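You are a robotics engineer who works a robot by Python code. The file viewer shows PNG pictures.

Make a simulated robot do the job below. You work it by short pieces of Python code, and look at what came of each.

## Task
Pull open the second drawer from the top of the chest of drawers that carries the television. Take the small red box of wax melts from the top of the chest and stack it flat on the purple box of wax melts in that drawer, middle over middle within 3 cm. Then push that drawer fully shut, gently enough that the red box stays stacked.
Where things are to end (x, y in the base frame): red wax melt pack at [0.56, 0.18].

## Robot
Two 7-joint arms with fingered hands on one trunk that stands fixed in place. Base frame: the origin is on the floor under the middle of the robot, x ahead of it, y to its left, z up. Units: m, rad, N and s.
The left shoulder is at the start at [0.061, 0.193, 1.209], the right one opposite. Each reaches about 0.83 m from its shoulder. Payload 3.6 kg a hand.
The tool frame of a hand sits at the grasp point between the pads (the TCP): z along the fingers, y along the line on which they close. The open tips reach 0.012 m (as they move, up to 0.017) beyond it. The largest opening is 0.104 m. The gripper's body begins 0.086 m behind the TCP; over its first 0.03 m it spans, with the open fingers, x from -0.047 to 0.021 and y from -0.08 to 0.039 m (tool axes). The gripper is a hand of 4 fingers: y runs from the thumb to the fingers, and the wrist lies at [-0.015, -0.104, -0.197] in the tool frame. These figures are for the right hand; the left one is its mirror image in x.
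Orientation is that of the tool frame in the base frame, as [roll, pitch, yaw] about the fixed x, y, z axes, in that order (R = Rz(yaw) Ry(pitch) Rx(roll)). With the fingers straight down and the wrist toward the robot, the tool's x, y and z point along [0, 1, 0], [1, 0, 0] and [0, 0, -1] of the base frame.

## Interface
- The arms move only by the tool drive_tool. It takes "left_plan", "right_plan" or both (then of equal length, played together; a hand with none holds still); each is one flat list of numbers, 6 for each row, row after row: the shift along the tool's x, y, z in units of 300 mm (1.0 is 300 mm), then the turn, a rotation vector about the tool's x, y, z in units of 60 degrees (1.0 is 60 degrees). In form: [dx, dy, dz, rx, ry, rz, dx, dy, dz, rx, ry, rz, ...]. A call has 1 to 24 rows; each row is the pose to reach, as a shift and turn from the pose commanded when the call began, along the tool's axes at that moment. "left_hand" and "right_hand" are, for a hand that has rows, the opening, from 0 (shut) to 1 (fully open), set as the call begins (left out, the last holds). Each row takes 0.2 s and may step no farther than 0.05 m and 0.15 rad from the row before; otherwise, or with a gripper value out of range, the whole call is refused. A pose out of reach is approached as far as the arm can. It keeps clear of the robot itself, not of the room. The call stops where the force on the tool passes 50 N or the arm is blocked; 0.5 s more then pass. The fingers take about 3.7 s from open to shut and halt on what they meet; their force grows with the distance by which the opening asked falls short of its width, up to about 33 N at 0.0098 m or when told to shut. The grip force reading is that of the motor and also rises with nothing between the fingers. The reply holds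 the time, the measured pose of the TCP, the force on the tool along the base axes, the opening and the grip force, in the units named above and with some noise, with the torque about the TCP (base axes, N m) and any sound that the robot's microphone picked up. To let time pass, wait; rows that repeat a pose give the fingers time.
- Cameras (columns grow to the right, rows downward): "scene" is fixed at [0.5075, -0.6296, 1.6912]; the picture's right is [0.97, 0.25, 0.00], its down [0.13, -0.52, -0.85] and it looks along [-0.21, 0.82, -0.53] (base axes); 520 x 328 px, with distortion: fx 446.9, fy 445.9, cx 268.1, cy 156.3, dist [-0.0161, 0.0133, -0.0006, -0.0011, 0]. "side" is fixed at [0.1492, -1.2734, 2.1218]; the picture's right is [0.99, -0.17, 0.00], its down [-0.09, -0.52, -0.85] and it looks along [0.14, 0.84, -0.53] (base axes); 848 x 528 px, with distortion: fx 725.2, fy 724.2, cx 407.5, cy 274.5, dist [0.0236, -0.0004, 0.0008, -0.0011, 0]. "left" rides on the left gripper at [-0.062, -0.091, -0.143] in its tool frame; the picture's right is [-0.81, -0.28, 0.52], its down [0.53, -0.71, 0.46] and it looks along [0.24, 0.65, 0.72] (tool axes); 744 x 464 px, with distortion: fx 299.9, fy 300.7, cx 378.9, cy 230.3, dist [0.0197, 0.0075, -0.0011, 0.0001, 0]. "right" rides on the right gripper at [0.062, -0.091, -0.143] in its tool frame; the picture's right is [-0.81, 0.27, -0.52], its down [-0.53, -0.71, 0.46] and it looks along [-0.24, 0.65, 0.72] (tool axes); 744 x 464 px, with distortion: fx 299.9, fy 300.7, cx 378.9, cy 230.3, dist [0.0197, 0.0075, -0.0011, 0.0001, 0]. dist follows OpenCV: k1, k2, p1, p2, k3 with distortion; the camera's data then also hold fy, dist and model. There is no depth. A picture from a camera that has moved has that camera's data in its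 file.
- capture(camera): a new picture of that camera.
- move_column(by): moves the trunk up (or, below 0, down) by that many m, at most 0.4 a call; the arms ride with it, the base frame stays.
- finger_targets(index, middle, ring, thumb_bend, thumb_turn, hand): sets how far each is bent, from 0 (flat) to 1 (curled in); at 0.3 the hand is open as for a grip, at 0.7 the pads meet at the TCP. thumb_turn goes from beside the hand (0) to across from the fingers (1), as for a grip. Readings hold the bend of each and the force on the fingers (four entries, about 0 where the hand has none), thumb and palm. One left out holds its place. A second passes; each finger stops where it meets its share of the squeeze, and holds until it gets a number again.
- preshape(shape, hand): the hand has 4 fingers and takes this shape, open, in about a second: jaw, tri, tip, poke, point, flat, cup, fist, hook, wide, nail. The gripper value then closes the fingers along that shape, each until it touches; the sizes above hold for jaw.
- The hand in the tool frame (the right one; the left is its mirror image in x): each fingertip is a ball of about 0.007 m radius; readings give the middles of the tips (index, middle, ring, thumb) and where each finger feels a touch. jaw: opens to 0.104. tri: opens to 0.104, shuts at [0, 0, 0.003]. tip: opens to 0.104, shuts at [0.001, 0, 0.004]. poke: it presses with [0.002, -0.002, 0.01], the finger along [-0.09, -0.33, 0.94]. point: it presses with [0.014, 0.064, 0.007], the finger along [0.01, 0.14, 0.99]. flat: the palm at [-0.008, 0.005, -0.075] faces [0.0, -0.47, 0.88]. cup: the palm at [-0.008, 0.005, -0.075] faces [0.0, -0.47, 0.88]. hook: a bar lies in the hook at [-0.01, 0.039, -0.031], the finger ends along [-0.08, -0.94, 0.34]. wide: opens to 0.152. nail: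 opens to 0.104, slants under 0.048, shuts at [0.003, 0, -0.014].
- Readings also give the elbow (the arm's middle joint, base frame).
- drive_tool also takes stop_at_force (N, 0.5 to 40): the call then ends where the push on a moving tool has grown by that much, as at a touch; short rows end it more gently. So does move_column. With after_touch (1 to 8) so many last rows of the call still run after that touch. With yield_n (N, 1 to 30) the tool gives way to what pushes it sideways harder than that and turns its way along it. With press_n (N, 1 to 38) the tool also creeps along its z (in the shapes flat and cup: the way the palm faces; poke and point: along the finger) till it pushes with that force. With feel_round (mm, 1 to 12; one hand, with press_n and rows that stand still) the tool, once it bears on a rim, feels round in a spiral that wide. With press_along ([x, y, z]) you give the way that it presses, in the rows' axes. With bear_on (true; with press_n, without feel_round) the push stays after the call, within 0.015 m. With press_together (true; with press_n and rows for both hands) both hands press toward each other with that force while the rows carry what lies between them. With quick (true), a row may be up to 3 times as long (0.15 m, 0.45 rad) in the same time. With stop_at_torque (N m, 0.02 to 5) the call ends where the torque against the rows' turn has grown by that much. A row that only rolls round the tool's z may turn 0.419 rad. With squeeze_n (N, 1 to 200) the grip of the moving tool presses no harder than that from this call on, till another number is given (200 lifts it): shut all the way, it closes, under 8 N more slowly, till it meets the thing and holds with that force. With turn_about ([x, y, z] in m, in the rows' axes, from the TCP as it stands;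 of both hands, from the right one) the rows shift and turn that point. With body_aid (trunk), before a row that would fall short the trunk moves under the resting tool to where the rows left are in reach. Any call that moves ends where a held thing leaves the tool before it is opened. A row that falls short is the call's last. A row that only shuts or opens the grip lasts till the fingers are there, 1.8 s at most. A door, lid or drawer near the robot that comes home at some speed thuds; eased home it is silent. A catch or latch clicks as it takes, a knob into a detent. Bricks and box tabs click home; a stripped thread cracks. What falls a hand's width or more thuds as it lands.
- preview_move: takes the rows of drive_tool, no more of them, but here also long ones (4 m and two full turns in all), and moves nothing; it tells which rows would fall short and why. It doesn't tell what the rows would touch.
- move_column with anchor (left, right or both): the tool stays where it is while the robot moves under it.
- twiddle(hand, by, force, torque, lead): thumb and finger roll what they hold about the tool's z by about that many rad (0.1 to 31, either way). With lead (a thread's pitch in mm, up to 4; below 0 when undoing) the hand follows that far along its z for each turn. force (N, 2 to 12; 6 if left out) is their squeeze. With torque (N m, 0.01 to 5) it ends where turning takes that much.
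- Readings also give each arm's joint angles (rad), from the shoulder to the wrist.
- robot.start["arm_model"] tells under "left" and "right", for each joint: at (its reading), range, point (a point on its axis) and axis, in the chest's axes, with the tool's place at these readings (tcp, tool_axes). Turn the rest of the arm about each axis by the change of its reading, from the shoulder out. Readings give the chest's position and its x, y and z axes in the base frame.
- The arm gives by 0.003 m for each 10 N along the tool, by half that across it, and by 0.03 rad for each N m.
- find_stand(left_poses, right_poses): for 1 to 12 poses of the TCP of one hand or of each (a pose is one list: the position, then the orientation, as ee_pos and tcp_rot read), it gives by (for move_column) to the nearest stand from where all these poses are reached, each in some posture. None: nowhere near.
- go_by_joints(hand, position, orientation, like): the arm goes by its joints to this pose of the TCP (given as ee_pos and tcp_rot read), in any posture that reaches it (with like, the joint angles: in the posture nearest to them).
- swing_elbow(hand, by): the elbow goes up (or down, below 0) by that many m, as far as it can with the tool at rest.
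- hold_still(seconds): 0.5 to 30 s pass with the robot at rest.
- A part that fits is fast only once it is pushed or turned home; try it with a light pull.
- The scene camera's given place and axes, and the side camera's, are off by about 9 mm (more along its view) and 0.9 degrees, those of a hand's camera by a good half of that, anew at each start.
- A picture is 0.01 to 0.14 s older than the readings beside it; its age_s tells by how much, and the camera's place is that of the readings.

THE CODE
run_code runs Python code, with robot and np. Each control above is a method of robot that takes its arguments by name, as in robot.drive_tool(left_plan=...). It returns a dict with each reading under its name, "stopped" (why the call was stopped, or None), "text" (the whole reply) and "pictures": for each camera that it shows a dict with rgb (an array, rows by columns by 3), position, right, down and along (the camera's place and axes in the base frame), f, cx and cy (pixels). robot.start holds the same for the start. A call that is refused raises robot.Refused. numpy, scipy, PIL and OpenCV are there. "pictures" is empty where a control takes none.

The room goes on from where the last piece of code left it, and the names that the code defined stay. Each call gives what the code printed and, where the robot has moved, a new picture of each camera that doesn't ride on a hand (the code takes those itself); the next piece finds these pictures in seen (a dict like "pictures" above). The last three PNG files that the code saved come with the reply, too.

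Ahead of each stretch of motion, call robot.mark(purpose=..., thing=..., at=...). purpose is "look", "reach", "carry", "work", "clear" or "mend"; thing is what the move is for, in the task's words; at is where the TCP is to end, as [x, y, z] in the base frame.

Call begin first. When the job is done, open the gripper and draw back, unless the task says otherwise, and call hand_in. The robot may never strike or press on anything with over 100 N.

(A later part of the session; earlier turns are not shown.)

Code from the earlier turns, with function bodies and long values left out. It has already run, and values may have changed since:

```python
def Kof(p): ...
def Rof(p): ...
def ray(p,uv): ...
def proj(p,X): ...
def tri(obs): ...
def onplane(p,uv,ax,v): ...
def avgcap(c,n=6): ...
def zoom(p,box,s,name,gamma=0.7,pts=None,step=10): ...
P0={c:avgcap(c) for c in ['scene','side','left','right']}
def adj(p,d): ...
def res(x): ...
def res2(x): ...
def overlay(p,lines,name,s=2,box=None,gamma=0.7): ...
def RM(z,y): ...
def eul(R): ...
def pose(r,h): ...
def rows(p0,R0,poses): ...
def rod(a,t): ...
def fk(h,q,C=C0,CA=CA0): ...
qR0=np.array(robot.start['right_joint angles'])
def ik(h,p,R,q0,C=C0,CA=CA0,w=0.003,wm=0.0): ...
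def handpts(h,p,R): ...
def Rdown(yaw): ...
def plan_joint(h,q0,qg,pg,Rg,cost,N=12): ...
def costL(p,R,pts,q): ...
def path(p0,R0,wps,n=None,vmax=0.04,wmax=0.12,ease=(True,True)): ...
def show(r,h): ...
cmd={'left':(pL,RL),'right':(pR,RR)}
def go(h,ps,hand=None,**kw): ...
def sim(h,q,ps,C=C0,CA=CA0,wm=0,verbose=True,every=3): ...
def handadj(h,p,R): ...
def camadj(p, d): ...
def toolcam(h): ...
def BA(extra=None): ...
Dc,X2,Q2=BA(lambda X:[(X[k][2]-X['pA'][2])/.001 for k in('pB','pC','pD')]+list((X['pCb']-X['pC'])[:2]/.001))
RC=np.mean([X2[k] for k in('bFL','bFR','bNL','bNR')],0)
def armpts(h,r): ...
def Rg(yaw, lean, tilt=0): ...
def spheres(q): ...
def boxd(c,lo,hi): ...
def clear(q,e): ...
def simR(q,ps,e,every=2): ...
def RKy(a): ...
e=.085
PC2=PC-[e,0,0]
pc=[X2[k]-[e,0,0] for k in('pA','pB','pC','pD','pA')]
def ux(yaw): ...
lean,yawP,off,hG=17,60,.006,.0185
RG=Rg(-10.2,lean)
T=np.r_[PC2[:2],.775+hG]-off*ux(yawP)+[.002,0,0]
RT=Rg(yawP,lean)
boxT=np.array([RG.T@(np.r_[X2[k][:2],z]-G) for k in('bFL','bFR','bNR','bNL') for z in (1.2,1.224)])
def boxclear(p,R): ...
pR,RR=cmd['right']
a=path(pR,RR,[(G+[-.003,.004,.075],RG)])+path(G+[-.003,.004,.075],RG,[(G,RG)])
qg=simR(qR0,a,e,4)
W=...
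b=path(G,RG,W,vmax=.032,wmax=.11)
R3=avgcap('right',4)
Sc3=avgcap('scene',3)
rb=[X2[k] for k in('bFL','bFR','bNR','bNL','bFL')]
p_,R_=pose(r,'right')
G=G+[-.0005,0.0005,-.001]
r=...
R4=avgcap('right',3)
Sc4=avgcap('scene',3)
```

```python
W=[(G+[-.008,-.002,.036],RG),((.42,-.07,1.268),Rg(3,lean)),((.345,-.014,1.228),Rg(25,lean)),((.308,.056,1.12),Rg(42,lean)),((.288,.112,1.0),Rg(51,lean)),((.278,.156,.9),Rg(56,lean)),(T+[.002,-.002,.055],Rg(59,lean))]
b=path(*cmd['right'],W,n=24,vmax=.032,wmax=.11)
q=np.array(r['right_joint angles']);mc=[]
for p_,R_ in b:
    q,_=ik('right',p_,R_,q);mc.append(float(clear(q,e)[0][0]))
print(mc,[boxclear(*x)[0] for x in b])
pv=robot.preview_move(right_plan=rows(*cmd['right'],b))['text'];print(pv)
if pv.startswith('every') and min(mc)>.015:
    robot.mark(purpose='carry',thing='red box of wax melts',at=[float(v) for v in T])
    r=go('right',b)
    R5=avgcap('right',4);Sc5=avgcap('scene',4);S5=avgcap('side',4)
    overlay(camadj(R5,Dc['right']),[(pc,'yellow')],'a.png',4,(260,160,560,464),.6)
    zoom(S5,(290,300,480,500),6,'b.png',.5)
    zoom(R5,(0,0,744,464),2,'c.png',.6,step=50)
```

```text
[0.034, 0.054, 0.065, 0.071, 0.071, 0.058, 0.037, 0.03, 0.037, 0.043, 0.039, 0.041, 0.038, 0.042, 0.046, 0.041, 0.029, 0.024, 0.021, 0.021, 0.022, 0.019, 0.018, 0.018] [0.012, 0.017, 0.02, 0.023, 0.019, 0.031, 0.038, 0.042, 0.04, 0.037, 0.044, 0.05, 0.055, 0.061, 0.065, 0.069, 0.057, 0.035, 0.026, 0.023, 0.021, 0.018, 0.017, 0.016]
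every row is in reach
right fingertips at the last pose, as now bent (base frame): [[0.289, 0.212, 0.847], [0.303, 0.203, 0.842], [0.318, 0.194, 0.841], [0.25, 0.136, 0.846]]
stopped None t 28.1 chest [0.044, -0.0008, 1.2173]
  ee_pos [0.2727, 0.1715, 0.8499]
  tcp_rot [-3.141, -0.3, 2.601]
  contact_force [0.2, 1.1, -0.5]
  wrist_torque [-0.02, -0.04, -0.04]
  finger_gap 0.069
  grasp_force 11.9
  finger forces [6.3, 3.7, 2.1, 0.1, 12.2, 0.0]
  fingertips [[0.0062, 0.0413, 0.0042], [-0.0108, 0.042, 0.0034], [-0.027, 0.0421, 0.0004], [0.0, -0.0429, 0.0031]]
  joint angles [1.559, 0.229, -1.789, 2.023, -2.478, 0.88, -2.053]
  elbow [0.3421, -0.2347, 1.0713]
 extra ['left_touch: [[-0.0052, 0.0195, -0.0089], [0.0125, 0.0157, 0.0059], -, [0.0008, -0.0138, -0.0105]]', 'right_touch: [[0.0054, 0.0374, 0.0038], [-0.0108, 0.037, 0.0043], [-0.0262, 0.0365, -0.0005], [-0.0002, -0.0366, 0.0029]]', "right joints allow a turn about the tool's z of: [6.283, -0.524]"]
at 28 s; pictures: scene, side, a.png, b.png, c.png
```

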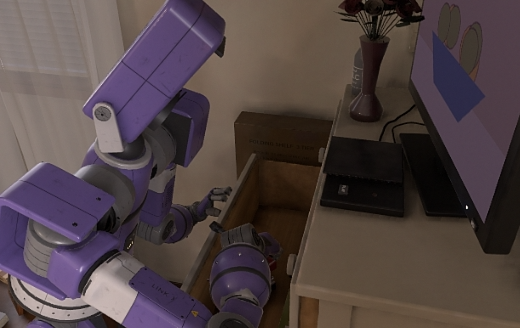

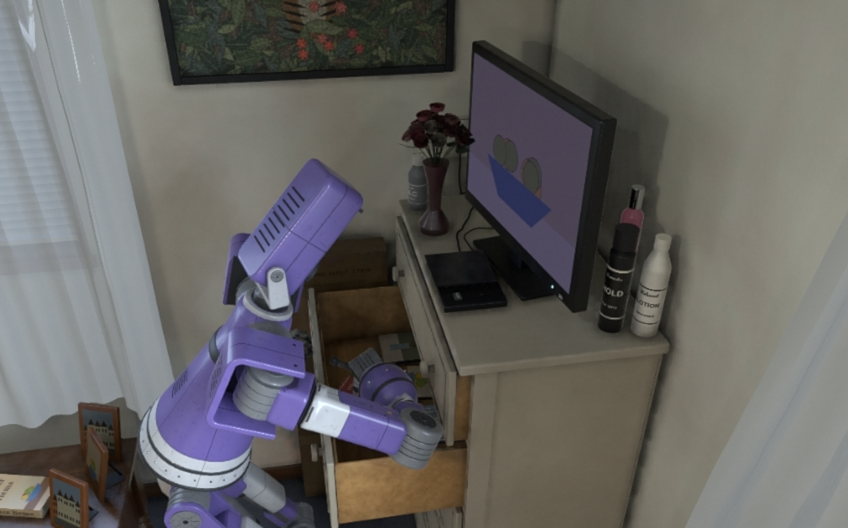

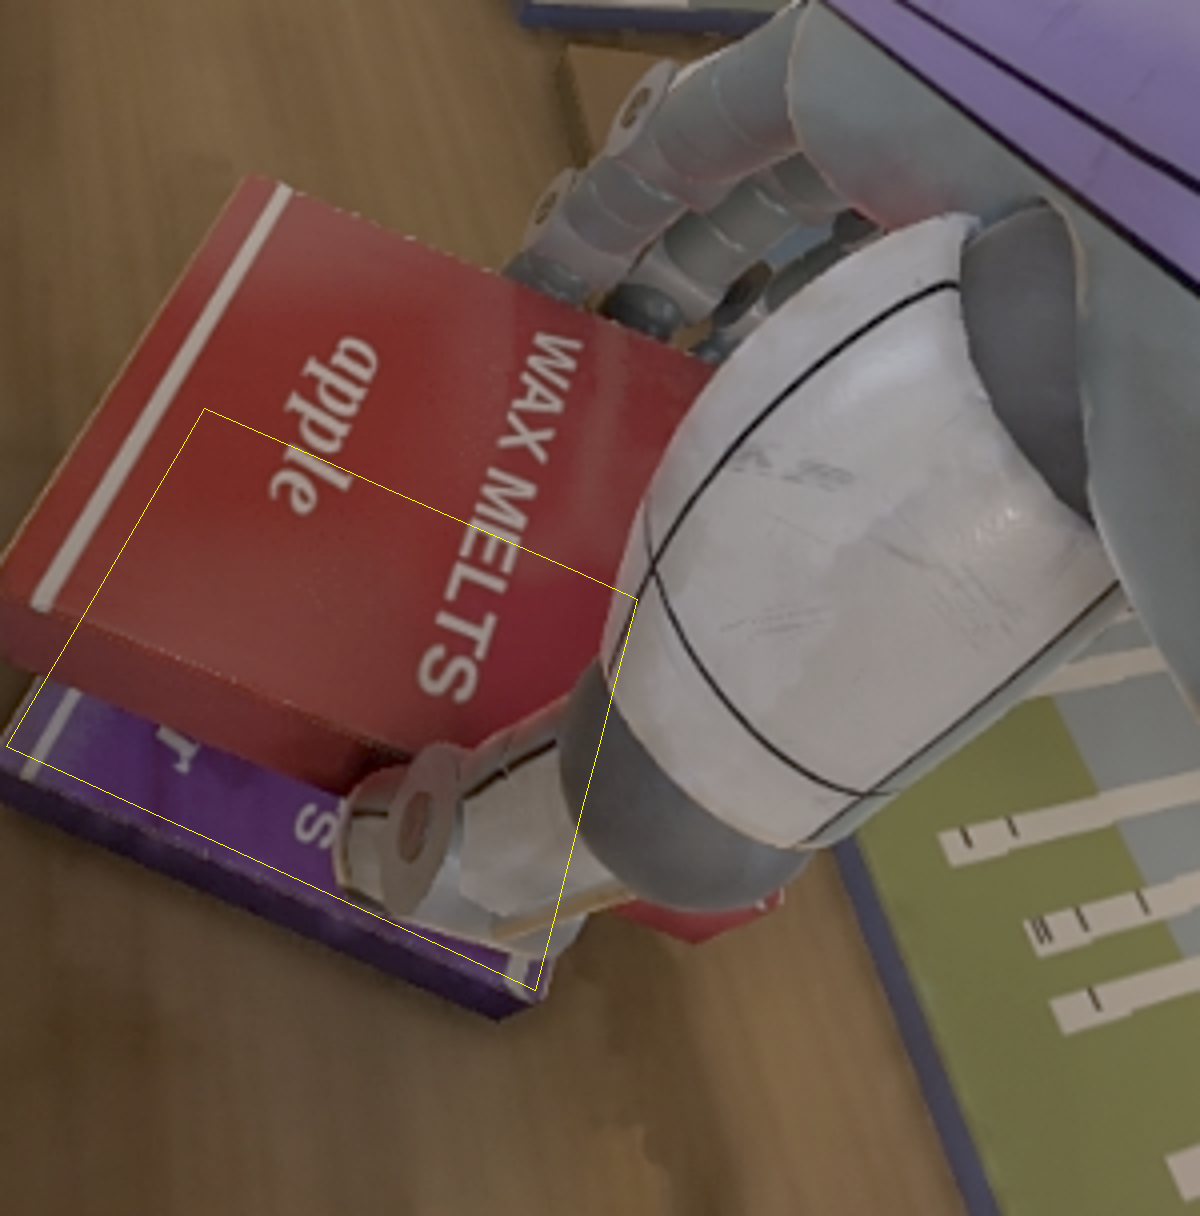

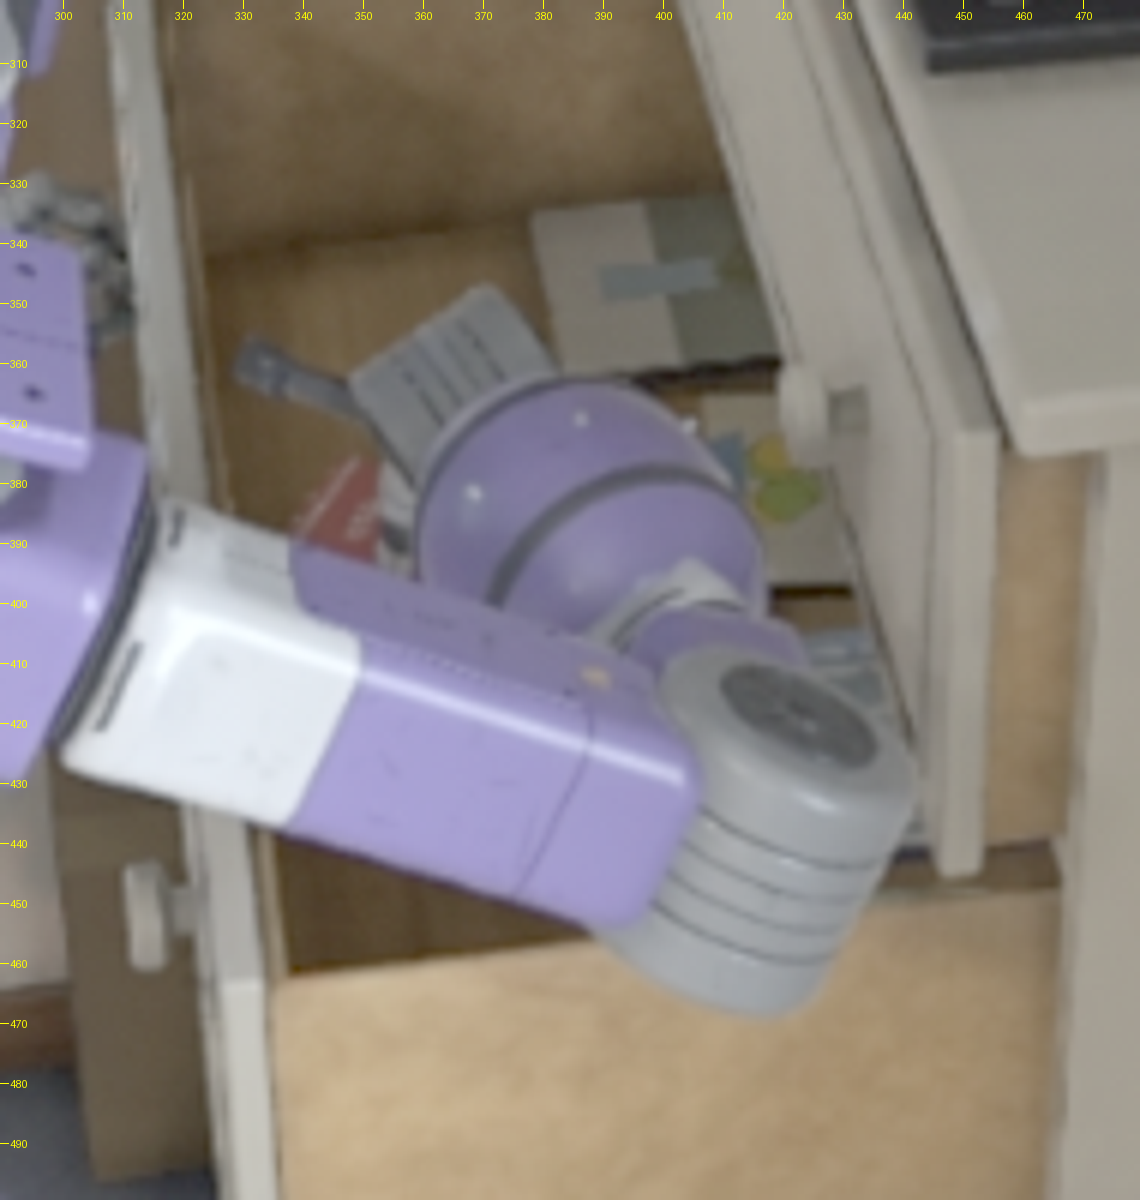

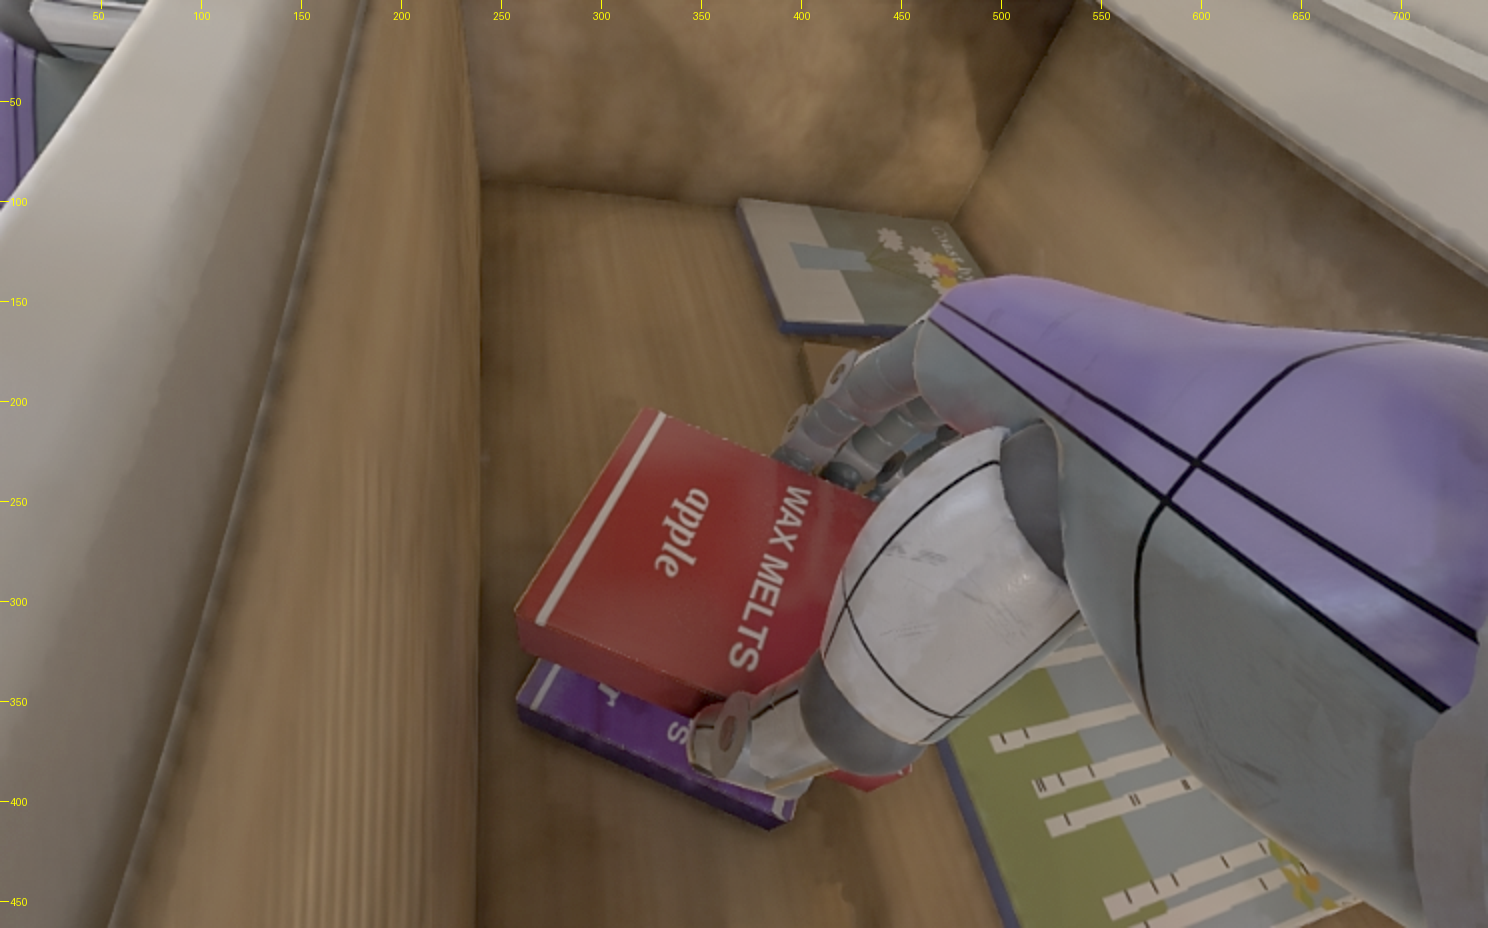

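```python
A5=camadj(R5,Dc['right']);zt=r['right_ee_pos'][2]+.0065
rA,rB,rC=[onplane(A5,uv,2,zt) for uv in((321.5,202.5),(257,304),(455.5,387.5))]
qB,qC=[onplane(A5,uv,2,.775) for uv in((257.5,348),(395,411))]
print(rA,rB,rC,qB,qC)
rc=(rA+rC)/2;d=(qB-qC)/np.linalg.norm(qB-qC);qc=(qB+qC)/2+.0375*np.array([d[1],-d[0],0])
print('red',rc,'purple',qc,np.linalg.norm(rB-rC),np.linalg.norm(rA-rB),np.linalg.norm(qB-qC),'cam',A5['position'],'wall',onplane(A5,(240,280),2,.751))
sh=(qc-rc)[:2]+[.003,0];print(sh)
if np.linalg.norm(sh)<.008:
    p0=cmd['right'][0];T2=np.r_[p0[:2]+sh,.787];RT=Rg(59,lean)
    robot.mark(purpose='carry',thing='red box of wax melts',at=[float(T2[0]),float(T2[1]),.793])
    ps=[(np.r_[p0[:2]+sh*min(1,(p0[2]-z)/.03),z],RT) for z in (.838,.827,.816,.807,.801,.798,.796,.794,.792,.790,.788,.786)]
    r=go('right',ps,stop_at_force=2.5)
    R6=avgcap('right',4);zoom(R6,(150,130,600,464),3,'a.png',.6,step=50)
```

```text
[0.2429 0.2308 0.8564] [0.2039 0.1684 0.8564] [0.2899 0.1142 0.8564] [0.2008 0.1723 0.775 ] [0.2857 0.1151 0.775 ]
red [0.2664 0.1725 0.8564] purple [0.2642 0.1748 0.775 ] 0.10164451825604406 0.07359327638023115 0.10233228638691125 cam [0.2089 0.1058 0.9999] wall [0.1876 0.2377 0.751 ]
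[0.0007 0.0023]
stopped stopped in row 10 (right hand): the force on the tool changed by as much as was asked; the commanded pose now lies on the row's line, as far along as the tool got t 31.6 chest [0.0422, -0.0001, 1.2178]
  ee_pos [0.273, 0.1739, 0.7973]
  tcp_rot [3.14, -0.298, 2.596]
  contact_force [-0.1, -0.5, 0.4]
  wrist_torque [-0.02, 0.05, -0.03]
  finger_gap 0.0689
  grasp_force 12.0
  finger forces [6.3, 3.7, 1.8, 0.0, 11.7, 0.0]
  fingertips [[0.0062, 0.0413, 0.0042], [-0.0108, 0.042, 0.0034], [-0.027, 0.0421, 0.0004], [0.0, -0.0433, 0.0034]]
  joint angles [1.459, 0.216, -1.843, 1.895, -2.571, 0.785, -2.084]
  elbow [0.3234, -0.2322, 1.043]
 extra ['left_touch: [[-0.0062, 0.0208, -0.0086], [0.0136, 0.0148, 0.0065], -, [0.0006, -0.0144, -0.0091]]', 'right_touch: [[0.0058, 0.0377, 0.0043], [-0.0108, 0.0374, 0.0037], [-0.0266, 0.0356, 0.0005], [0.0001, -0.0372, 0.003]]', "right joints allow a turn about the tool's z of: [2.443, -0.524]", "stopped in row 10 (right hand): the force on the tool changed by as much as was asked; the commanded pose now lies on the row's line, as far along as the tool got"]
at 32 s; pictures: scene, side, a.png
```

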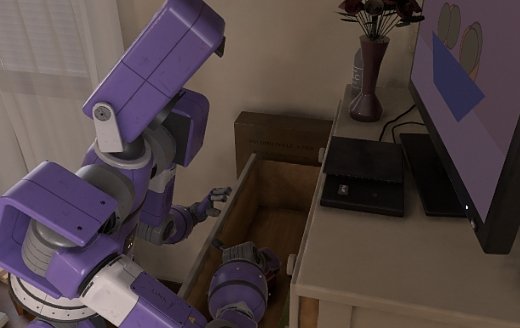

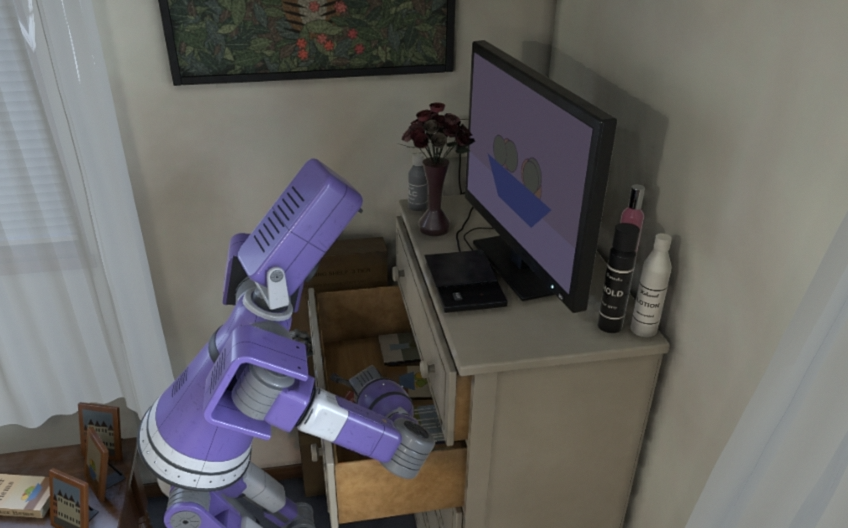

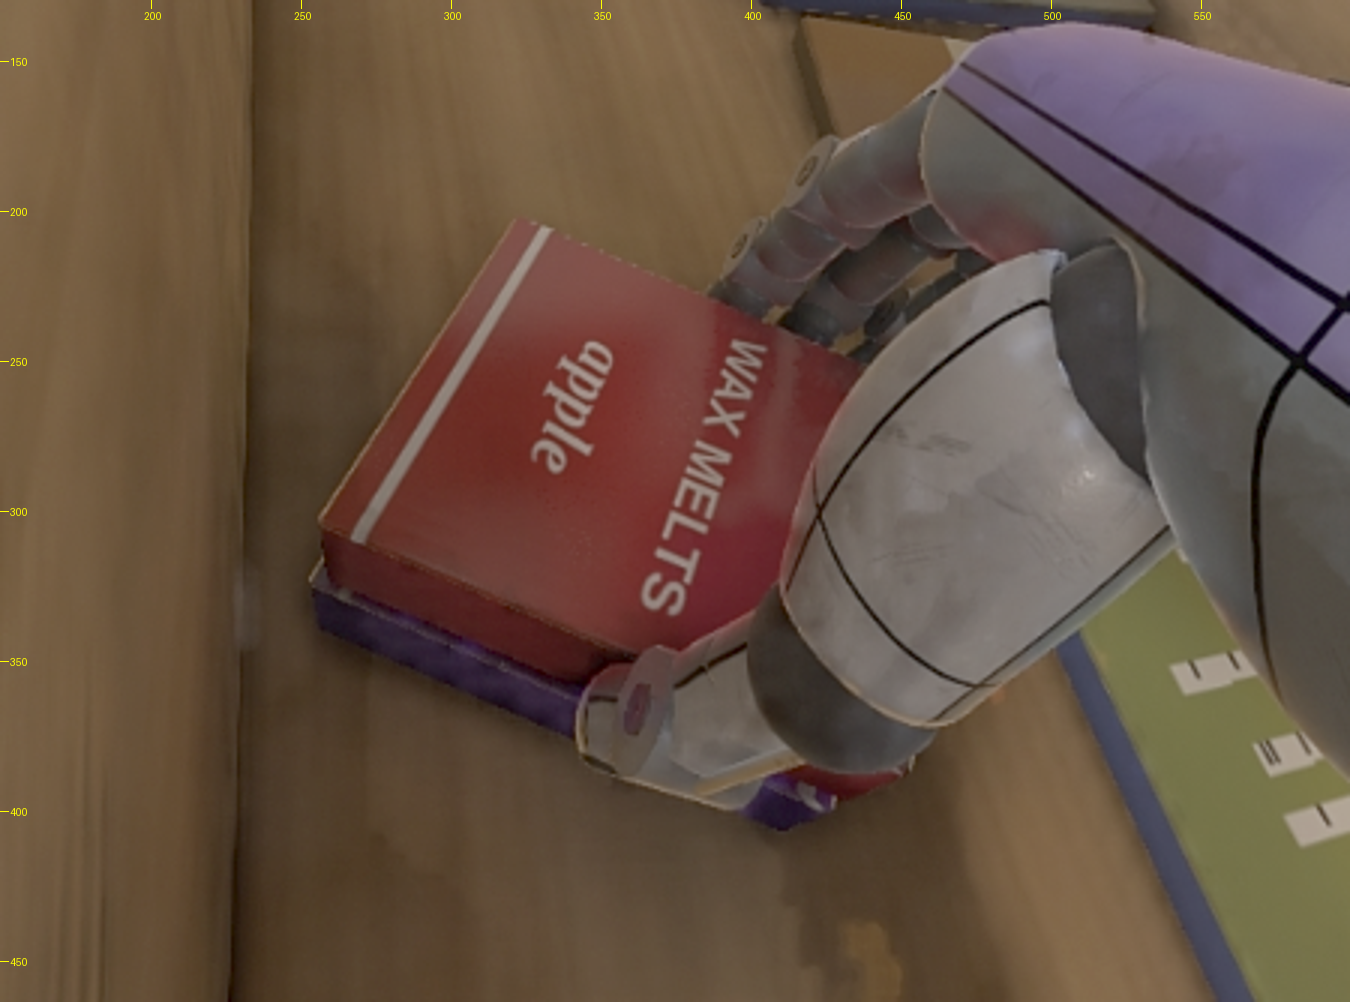

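```python
A6=camadj(R6,Dc['right'])
print(tri([(A5,(395,411)),(A6,(426.5,399.5))]),tri([(A5,(257.5,348)),(A6,(252.5,323.5))]))
cmd['right']=(np.r_[T2[:2],.796],RT);p0=cmd['right'][0]
W=[(p0+[0,0,.04],RT),((.277,.158,.9),Rg(56,lean)),((.284,.115,1.0),Rg(51,lean)),((.295,.075,1.085),Rg(45,lean))]
b=path(p0,RT,W,vmax=.032)
q=np.array(r['right_joint angles']);mc=[]
for p_,R_ in b:
    q,_=ik('right',p_,R_,q);mc.append(float(clear(q,e)[0][0]))
print(mc,q)
pv=robot.preview_move(right_plan=rows(*cmd['right'],b))['text'];print(pv)
if pv.startswith('every'):
    robot.mark(purpose='clear',thing='red box of wax melts',at=[.295,.075,1.085])
    r=go('right',[cmd['right']],0.95)
    if r['right_finger_gap']>.088:
        r=go('right',b,1.0)
    R7=avgcap('right',4);Sc7=avgcap('scene',4);S7=avgcap('side',4)
    zoom(R7,(150,230,500,464),4,'a.png',.6,step=20)
    zoom(Sc7,(190,220,310,328),8,'b.png',.5)
    zoom(S7,(300,360,420,480),8,'c.png',.5)
```

```text
(array([0.286 , 0.1161, 0.7738]), [0.0009, 0.0009]) (array([0.2006, 0.1697, 0.7834]), [0.0004, 0.0004])
[0.02, 0.019, 0.016, 0.019, 0.021, 0.019, 0.021, 0.025, 0.034, 0.048, 0.05, 0.049] [ 2.0177  0.5293 -1.3281  2.4351 -1.8634  1.2182 -1.8506]
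every row is in reach
right fingertips at the last pose, as now bent (base frame): [[0.319, 0.109, 1.082], [0.33, 0.098, 1.077], [0.342, 0.086, 1.076], [0.263, 0.045, 1.081]]
stopped None t 33.7 chest [0.0422, -0.0001, 1.2178]
  ee_pos [0.2742, 0.1742, 0.794]
  tcp_rot [3.14, -0.298, 2.596]
  contact_force [0.2, 0.1, 0.2]
  wrist_torque [0.05, 0.0, 0.0]
  finger_gap 0.0944
  grasp_force 0.0
  finger forces [0.0, 0.1, 0.1, 0.0, 0.0, 0.0]
  fingertips [[0.0068, 0.0562, 0.0033], [-0.0104, 0.0566, 0.0037], [-0.0269, 0.057, 0.0003], [0.0005, -0.0564, 0.0028]]
  joint angles [1.459, 0.215, -1.843, 1.89, -2.567, 0.782, -2.086]
  elbow [0.324, -0.2313, 1.0442]
 extra ['left_mean force: [1.07, -3.58, -0.07]', 'left_touch: [[-0.006, 0.0207, -0.0087], [0.013, 0.0151, 0.0057], -, [0.0018, -0.0147, -0.009]]', 'right_mean force: [-0.03, -0.19, -0.23]', "right joints allow a turn about the tool's z of: [2.443, -0.524]"]
stopped None t 36.6 chest [0.0423, 0.0, 1.2174]
  ee_pos [0.2947, 0.0738, 1.0833]
  tcp_rot [3.137, -0.296, 2.355]
  contact_force [-0.8, 0.1, 0.3]
  wrist_torque [-0.02, 0.0, -0.01]
  finger_gap 0.0942
  grasp_force 0.2
  finger forces [0.0, 0.0, 0.1, 0.0, 0.1, 0.0]
  fingertips [[0.0055, 0.0584, 0.0031], [-0.0112, 0.0591, 0.0041], [-0.0262, 0.0596, -0.0003], [0.002, -0.0585, 0.0015]]
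  joint angles [2.009, 0.531, -1.326, 2.449, -1.881, 1.223, -1.838]
  elbow [0.3431, -0.3267, 1.2208]
 extra ['left_touch: [[-0.0068, 0.0198, -0.0088], [0.0131, 0.0154, 0.0062], -, [0.0014, -0.0128, -0.0106]]', "right joints allow a turn about the tool's z of: [5.934, -0.698]"]
at 38 s; pictures: scene, side, a.png, b.png, c.png
```

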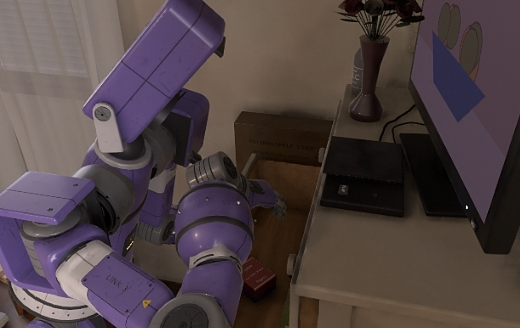

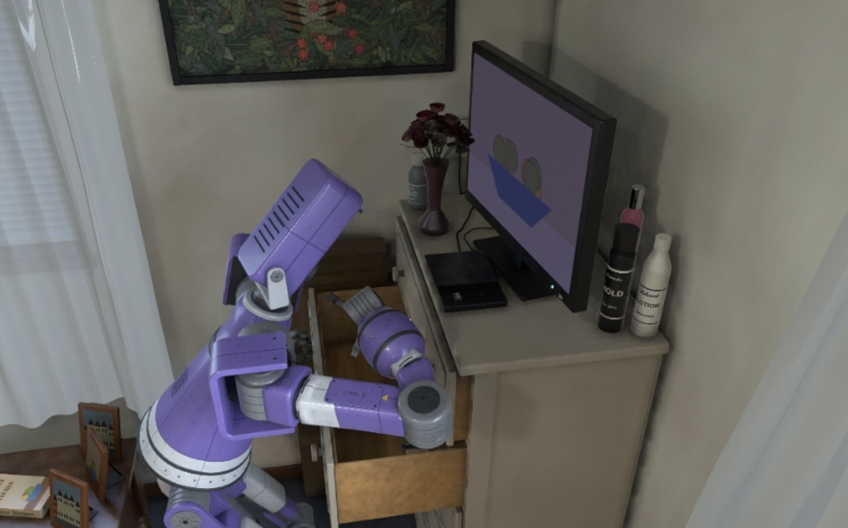

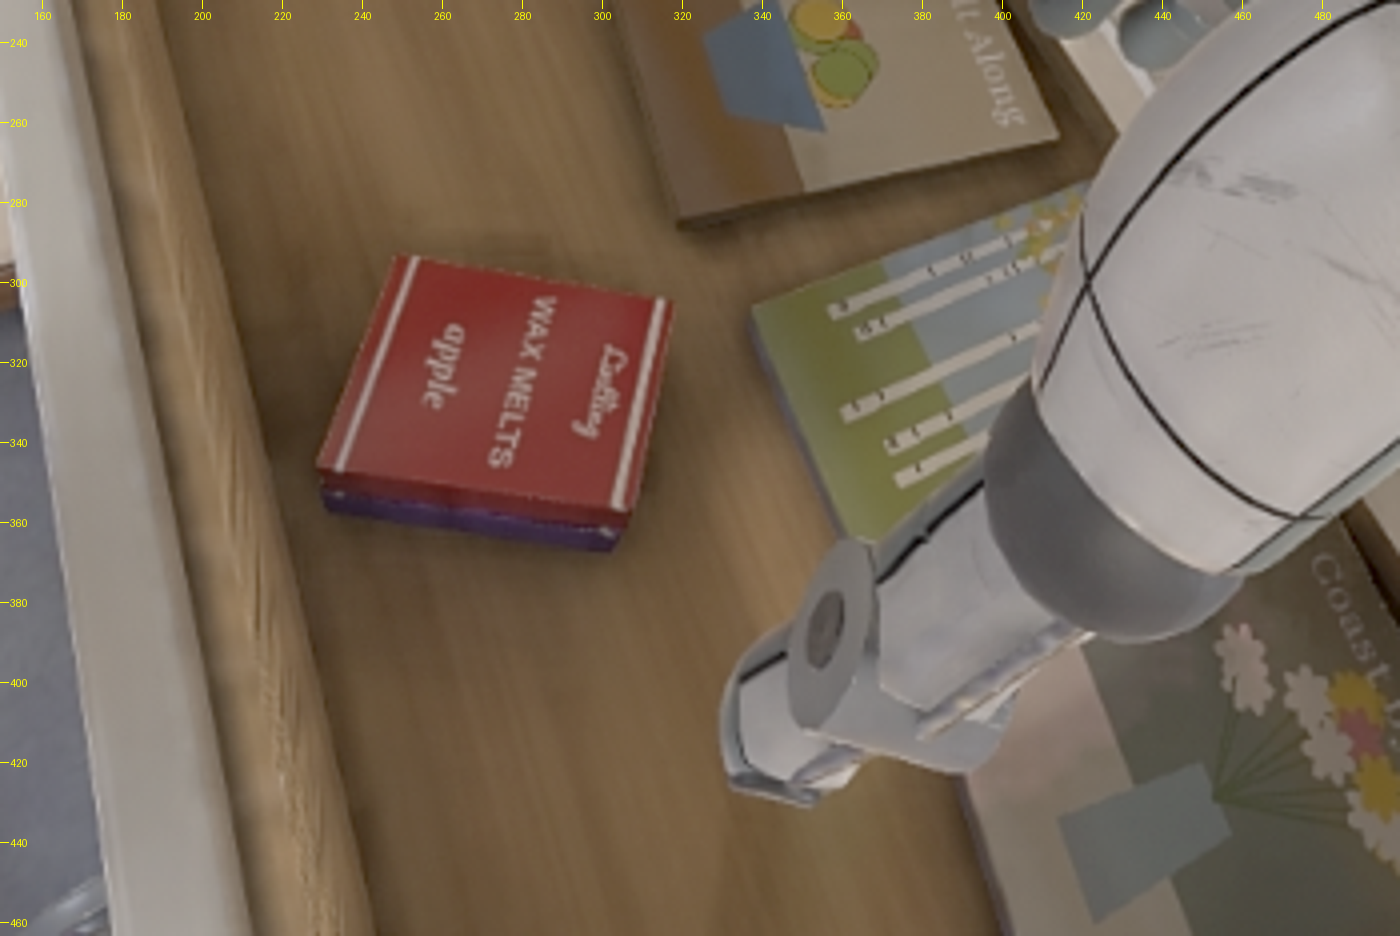

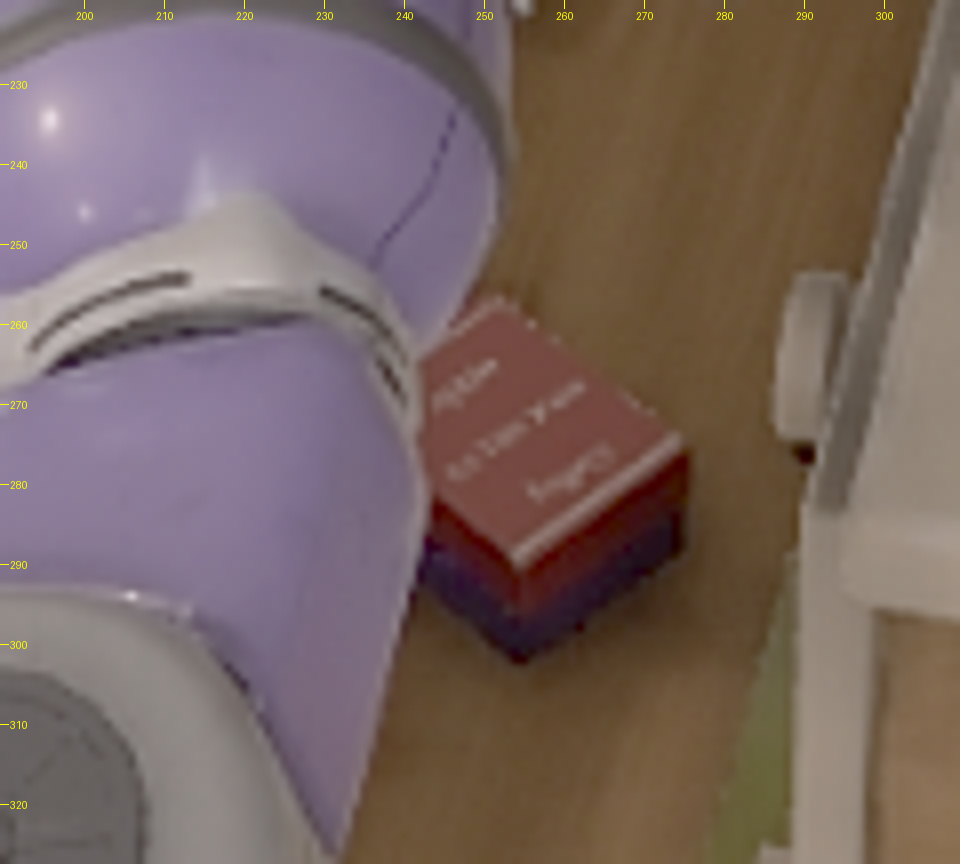

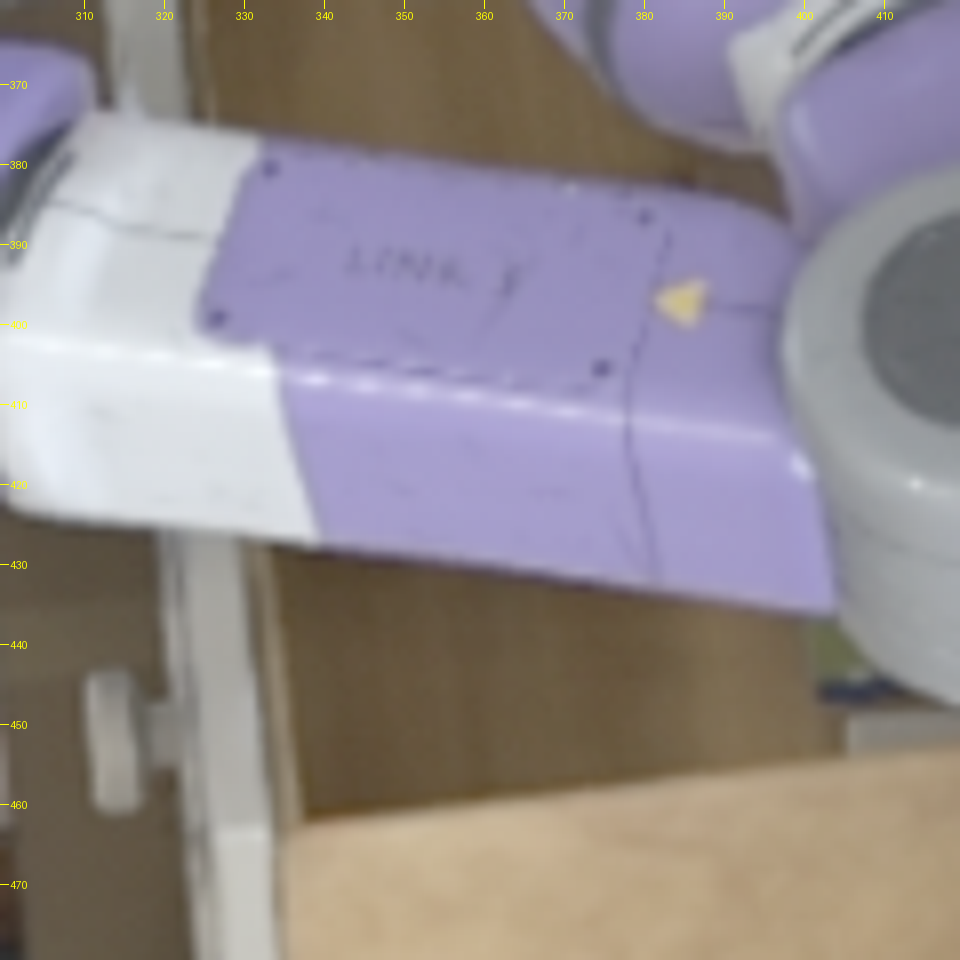

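```python
A7=camadj(R7,Dc['right'])
rc=np.mean([onplane(A7,uv,2,.801) for uv in((248.5,292.5),(228,345.5),(306.5,357.5),(318,304))],0);print('red',rc,'purple',qc,PC2)
RP=RKy(-3)
ps=path(*cmd['left'],[((.22,.3915,.841),RKy(-6)),((.42,.3915,.841),RP)],n=22)
ps2=[((x,.3915,.841),RP) for x in (.426,.432,.437,.441,.444,.447,.449,.451,.453,.455,.457,.459,.461,.463)]
pv=robot.preview_move(left_plan=rows(*cmd['left'],ps+ps2[-1:]))['text'];print(pv)
if pv.startswith('every'):
    robot.mark(purpose='work',thing='second drawer (push shut)',at=[.448,.3915,.841])
    r=go('left',ps)
    if r['stopped'] is None and np.linalg.norm(r['left_contact_force'])<20:
        r=go('left',ps2,stop_at_force=10)
    S8=avgcap('side',6);R8=avgcap('right',3)
    zoom(S8,(390,380,520,528),7,'a.png');zoom(P0['side'],(390,380,520,528),7,'b.png');zoom(R8,(0,0,744,464),2,'c.png',step=50)
```

```text
red [0.2652 0.1783 0.801 ] purple [0.2642 0.1748 0.775 ] [0.2649 0.1769 0.775 ]
every row is in reach
left fingertips at the last pose, as now bent (base frame): [[0.466, 0.383, 0.855], [0.467, 0.401, 0.859], [0.466, 0.417, 0.858], [0.466, 0.389, 0.829]]
stopped None t 44.4 chest [0.0431, -0.0008, 1.2176]
  ee_pos [0.4174, 0.3879, 0.8373]
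  tcp_rot [1.559, -0.002, 1.527]
  contact_force [-7.7, -5.9, 0.1]
  wrist_torque [0.13, -0.16, 0.19]
  finger_gap 0.023
  grasp_force 33.2
  finger forces [16.3, 21.2, 0.0, 0.1, 36.3, 0.1]
  fingertips [[-0.0067, 0.0145, 0.0012], [0.0111, 0.019, 0.0024], [0.0272, 0.0164, -0.0001], [-0.0013, -0.0123, 0.0008]]
  joint angles [0.424, 0.031, 0.897, 1.035, 2.456, -1.471, -2.344]
  elbow [0.081, 0.224, 0.8998]
 extra ['left_touch: [[-0.0054, 0.0208, -0.0097], [0.0121, 0.0151, 0.0062], -, [-0.001, -0.0134, -0.0043]]', "left joints allow a turn about the tool's z of: [1.047, -0.698]"]
stopped stopped in row 11 (left hand): the force on the tool changed by as much as was asked; the commanded pose now lies on the row's line, as far along as the tool got t 47.2 chest [0.0433, -0.0004, 1.2176]
  ee_pos [0.4476, 0.3873, 0.8366]
  tcp_rot [1.562, -0.002, 1.531]
  contact_force [-1.4, -3.0, -0.7]
  wrist_torque [0.09, -0.17, 0.16]
  finger_gap 0.0239
  grasp_force 33.1
  finger forces [13.8, 15.4, 0.0, 0.0, 34.1, 0.0]
  fingertips [[-0.0065, 0.0131, 0.0011], [0.0111, 0.0201, 0.0013], [0.0272, 0.0164, -0.0001], [-0.0016, -0.0098, 0.0004]]
  joint angles [0.501, 0.052, 0.888, 0.953, 2.428, -1.461, -2.384]
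  elbow [0.0997, 0.2312, 0.899]
 extra ['left_touch: [[-0.006, 0.0201, -0.0101], [0.0113, 0.0161, 0.005], -, [-0.0013, -0.0124, -0.0048]]', "left joints allow a turn about the tool's z of: [1.047, -0.873]", 'heard: thud', "stopped in row 11 (left hand): the force on the tool changed by as much as was asked; the commanded pose now lies on the row's line, as far along as the tool got"]
at 48 s; pictures: scene, side, a.png, b.png, c.png
```

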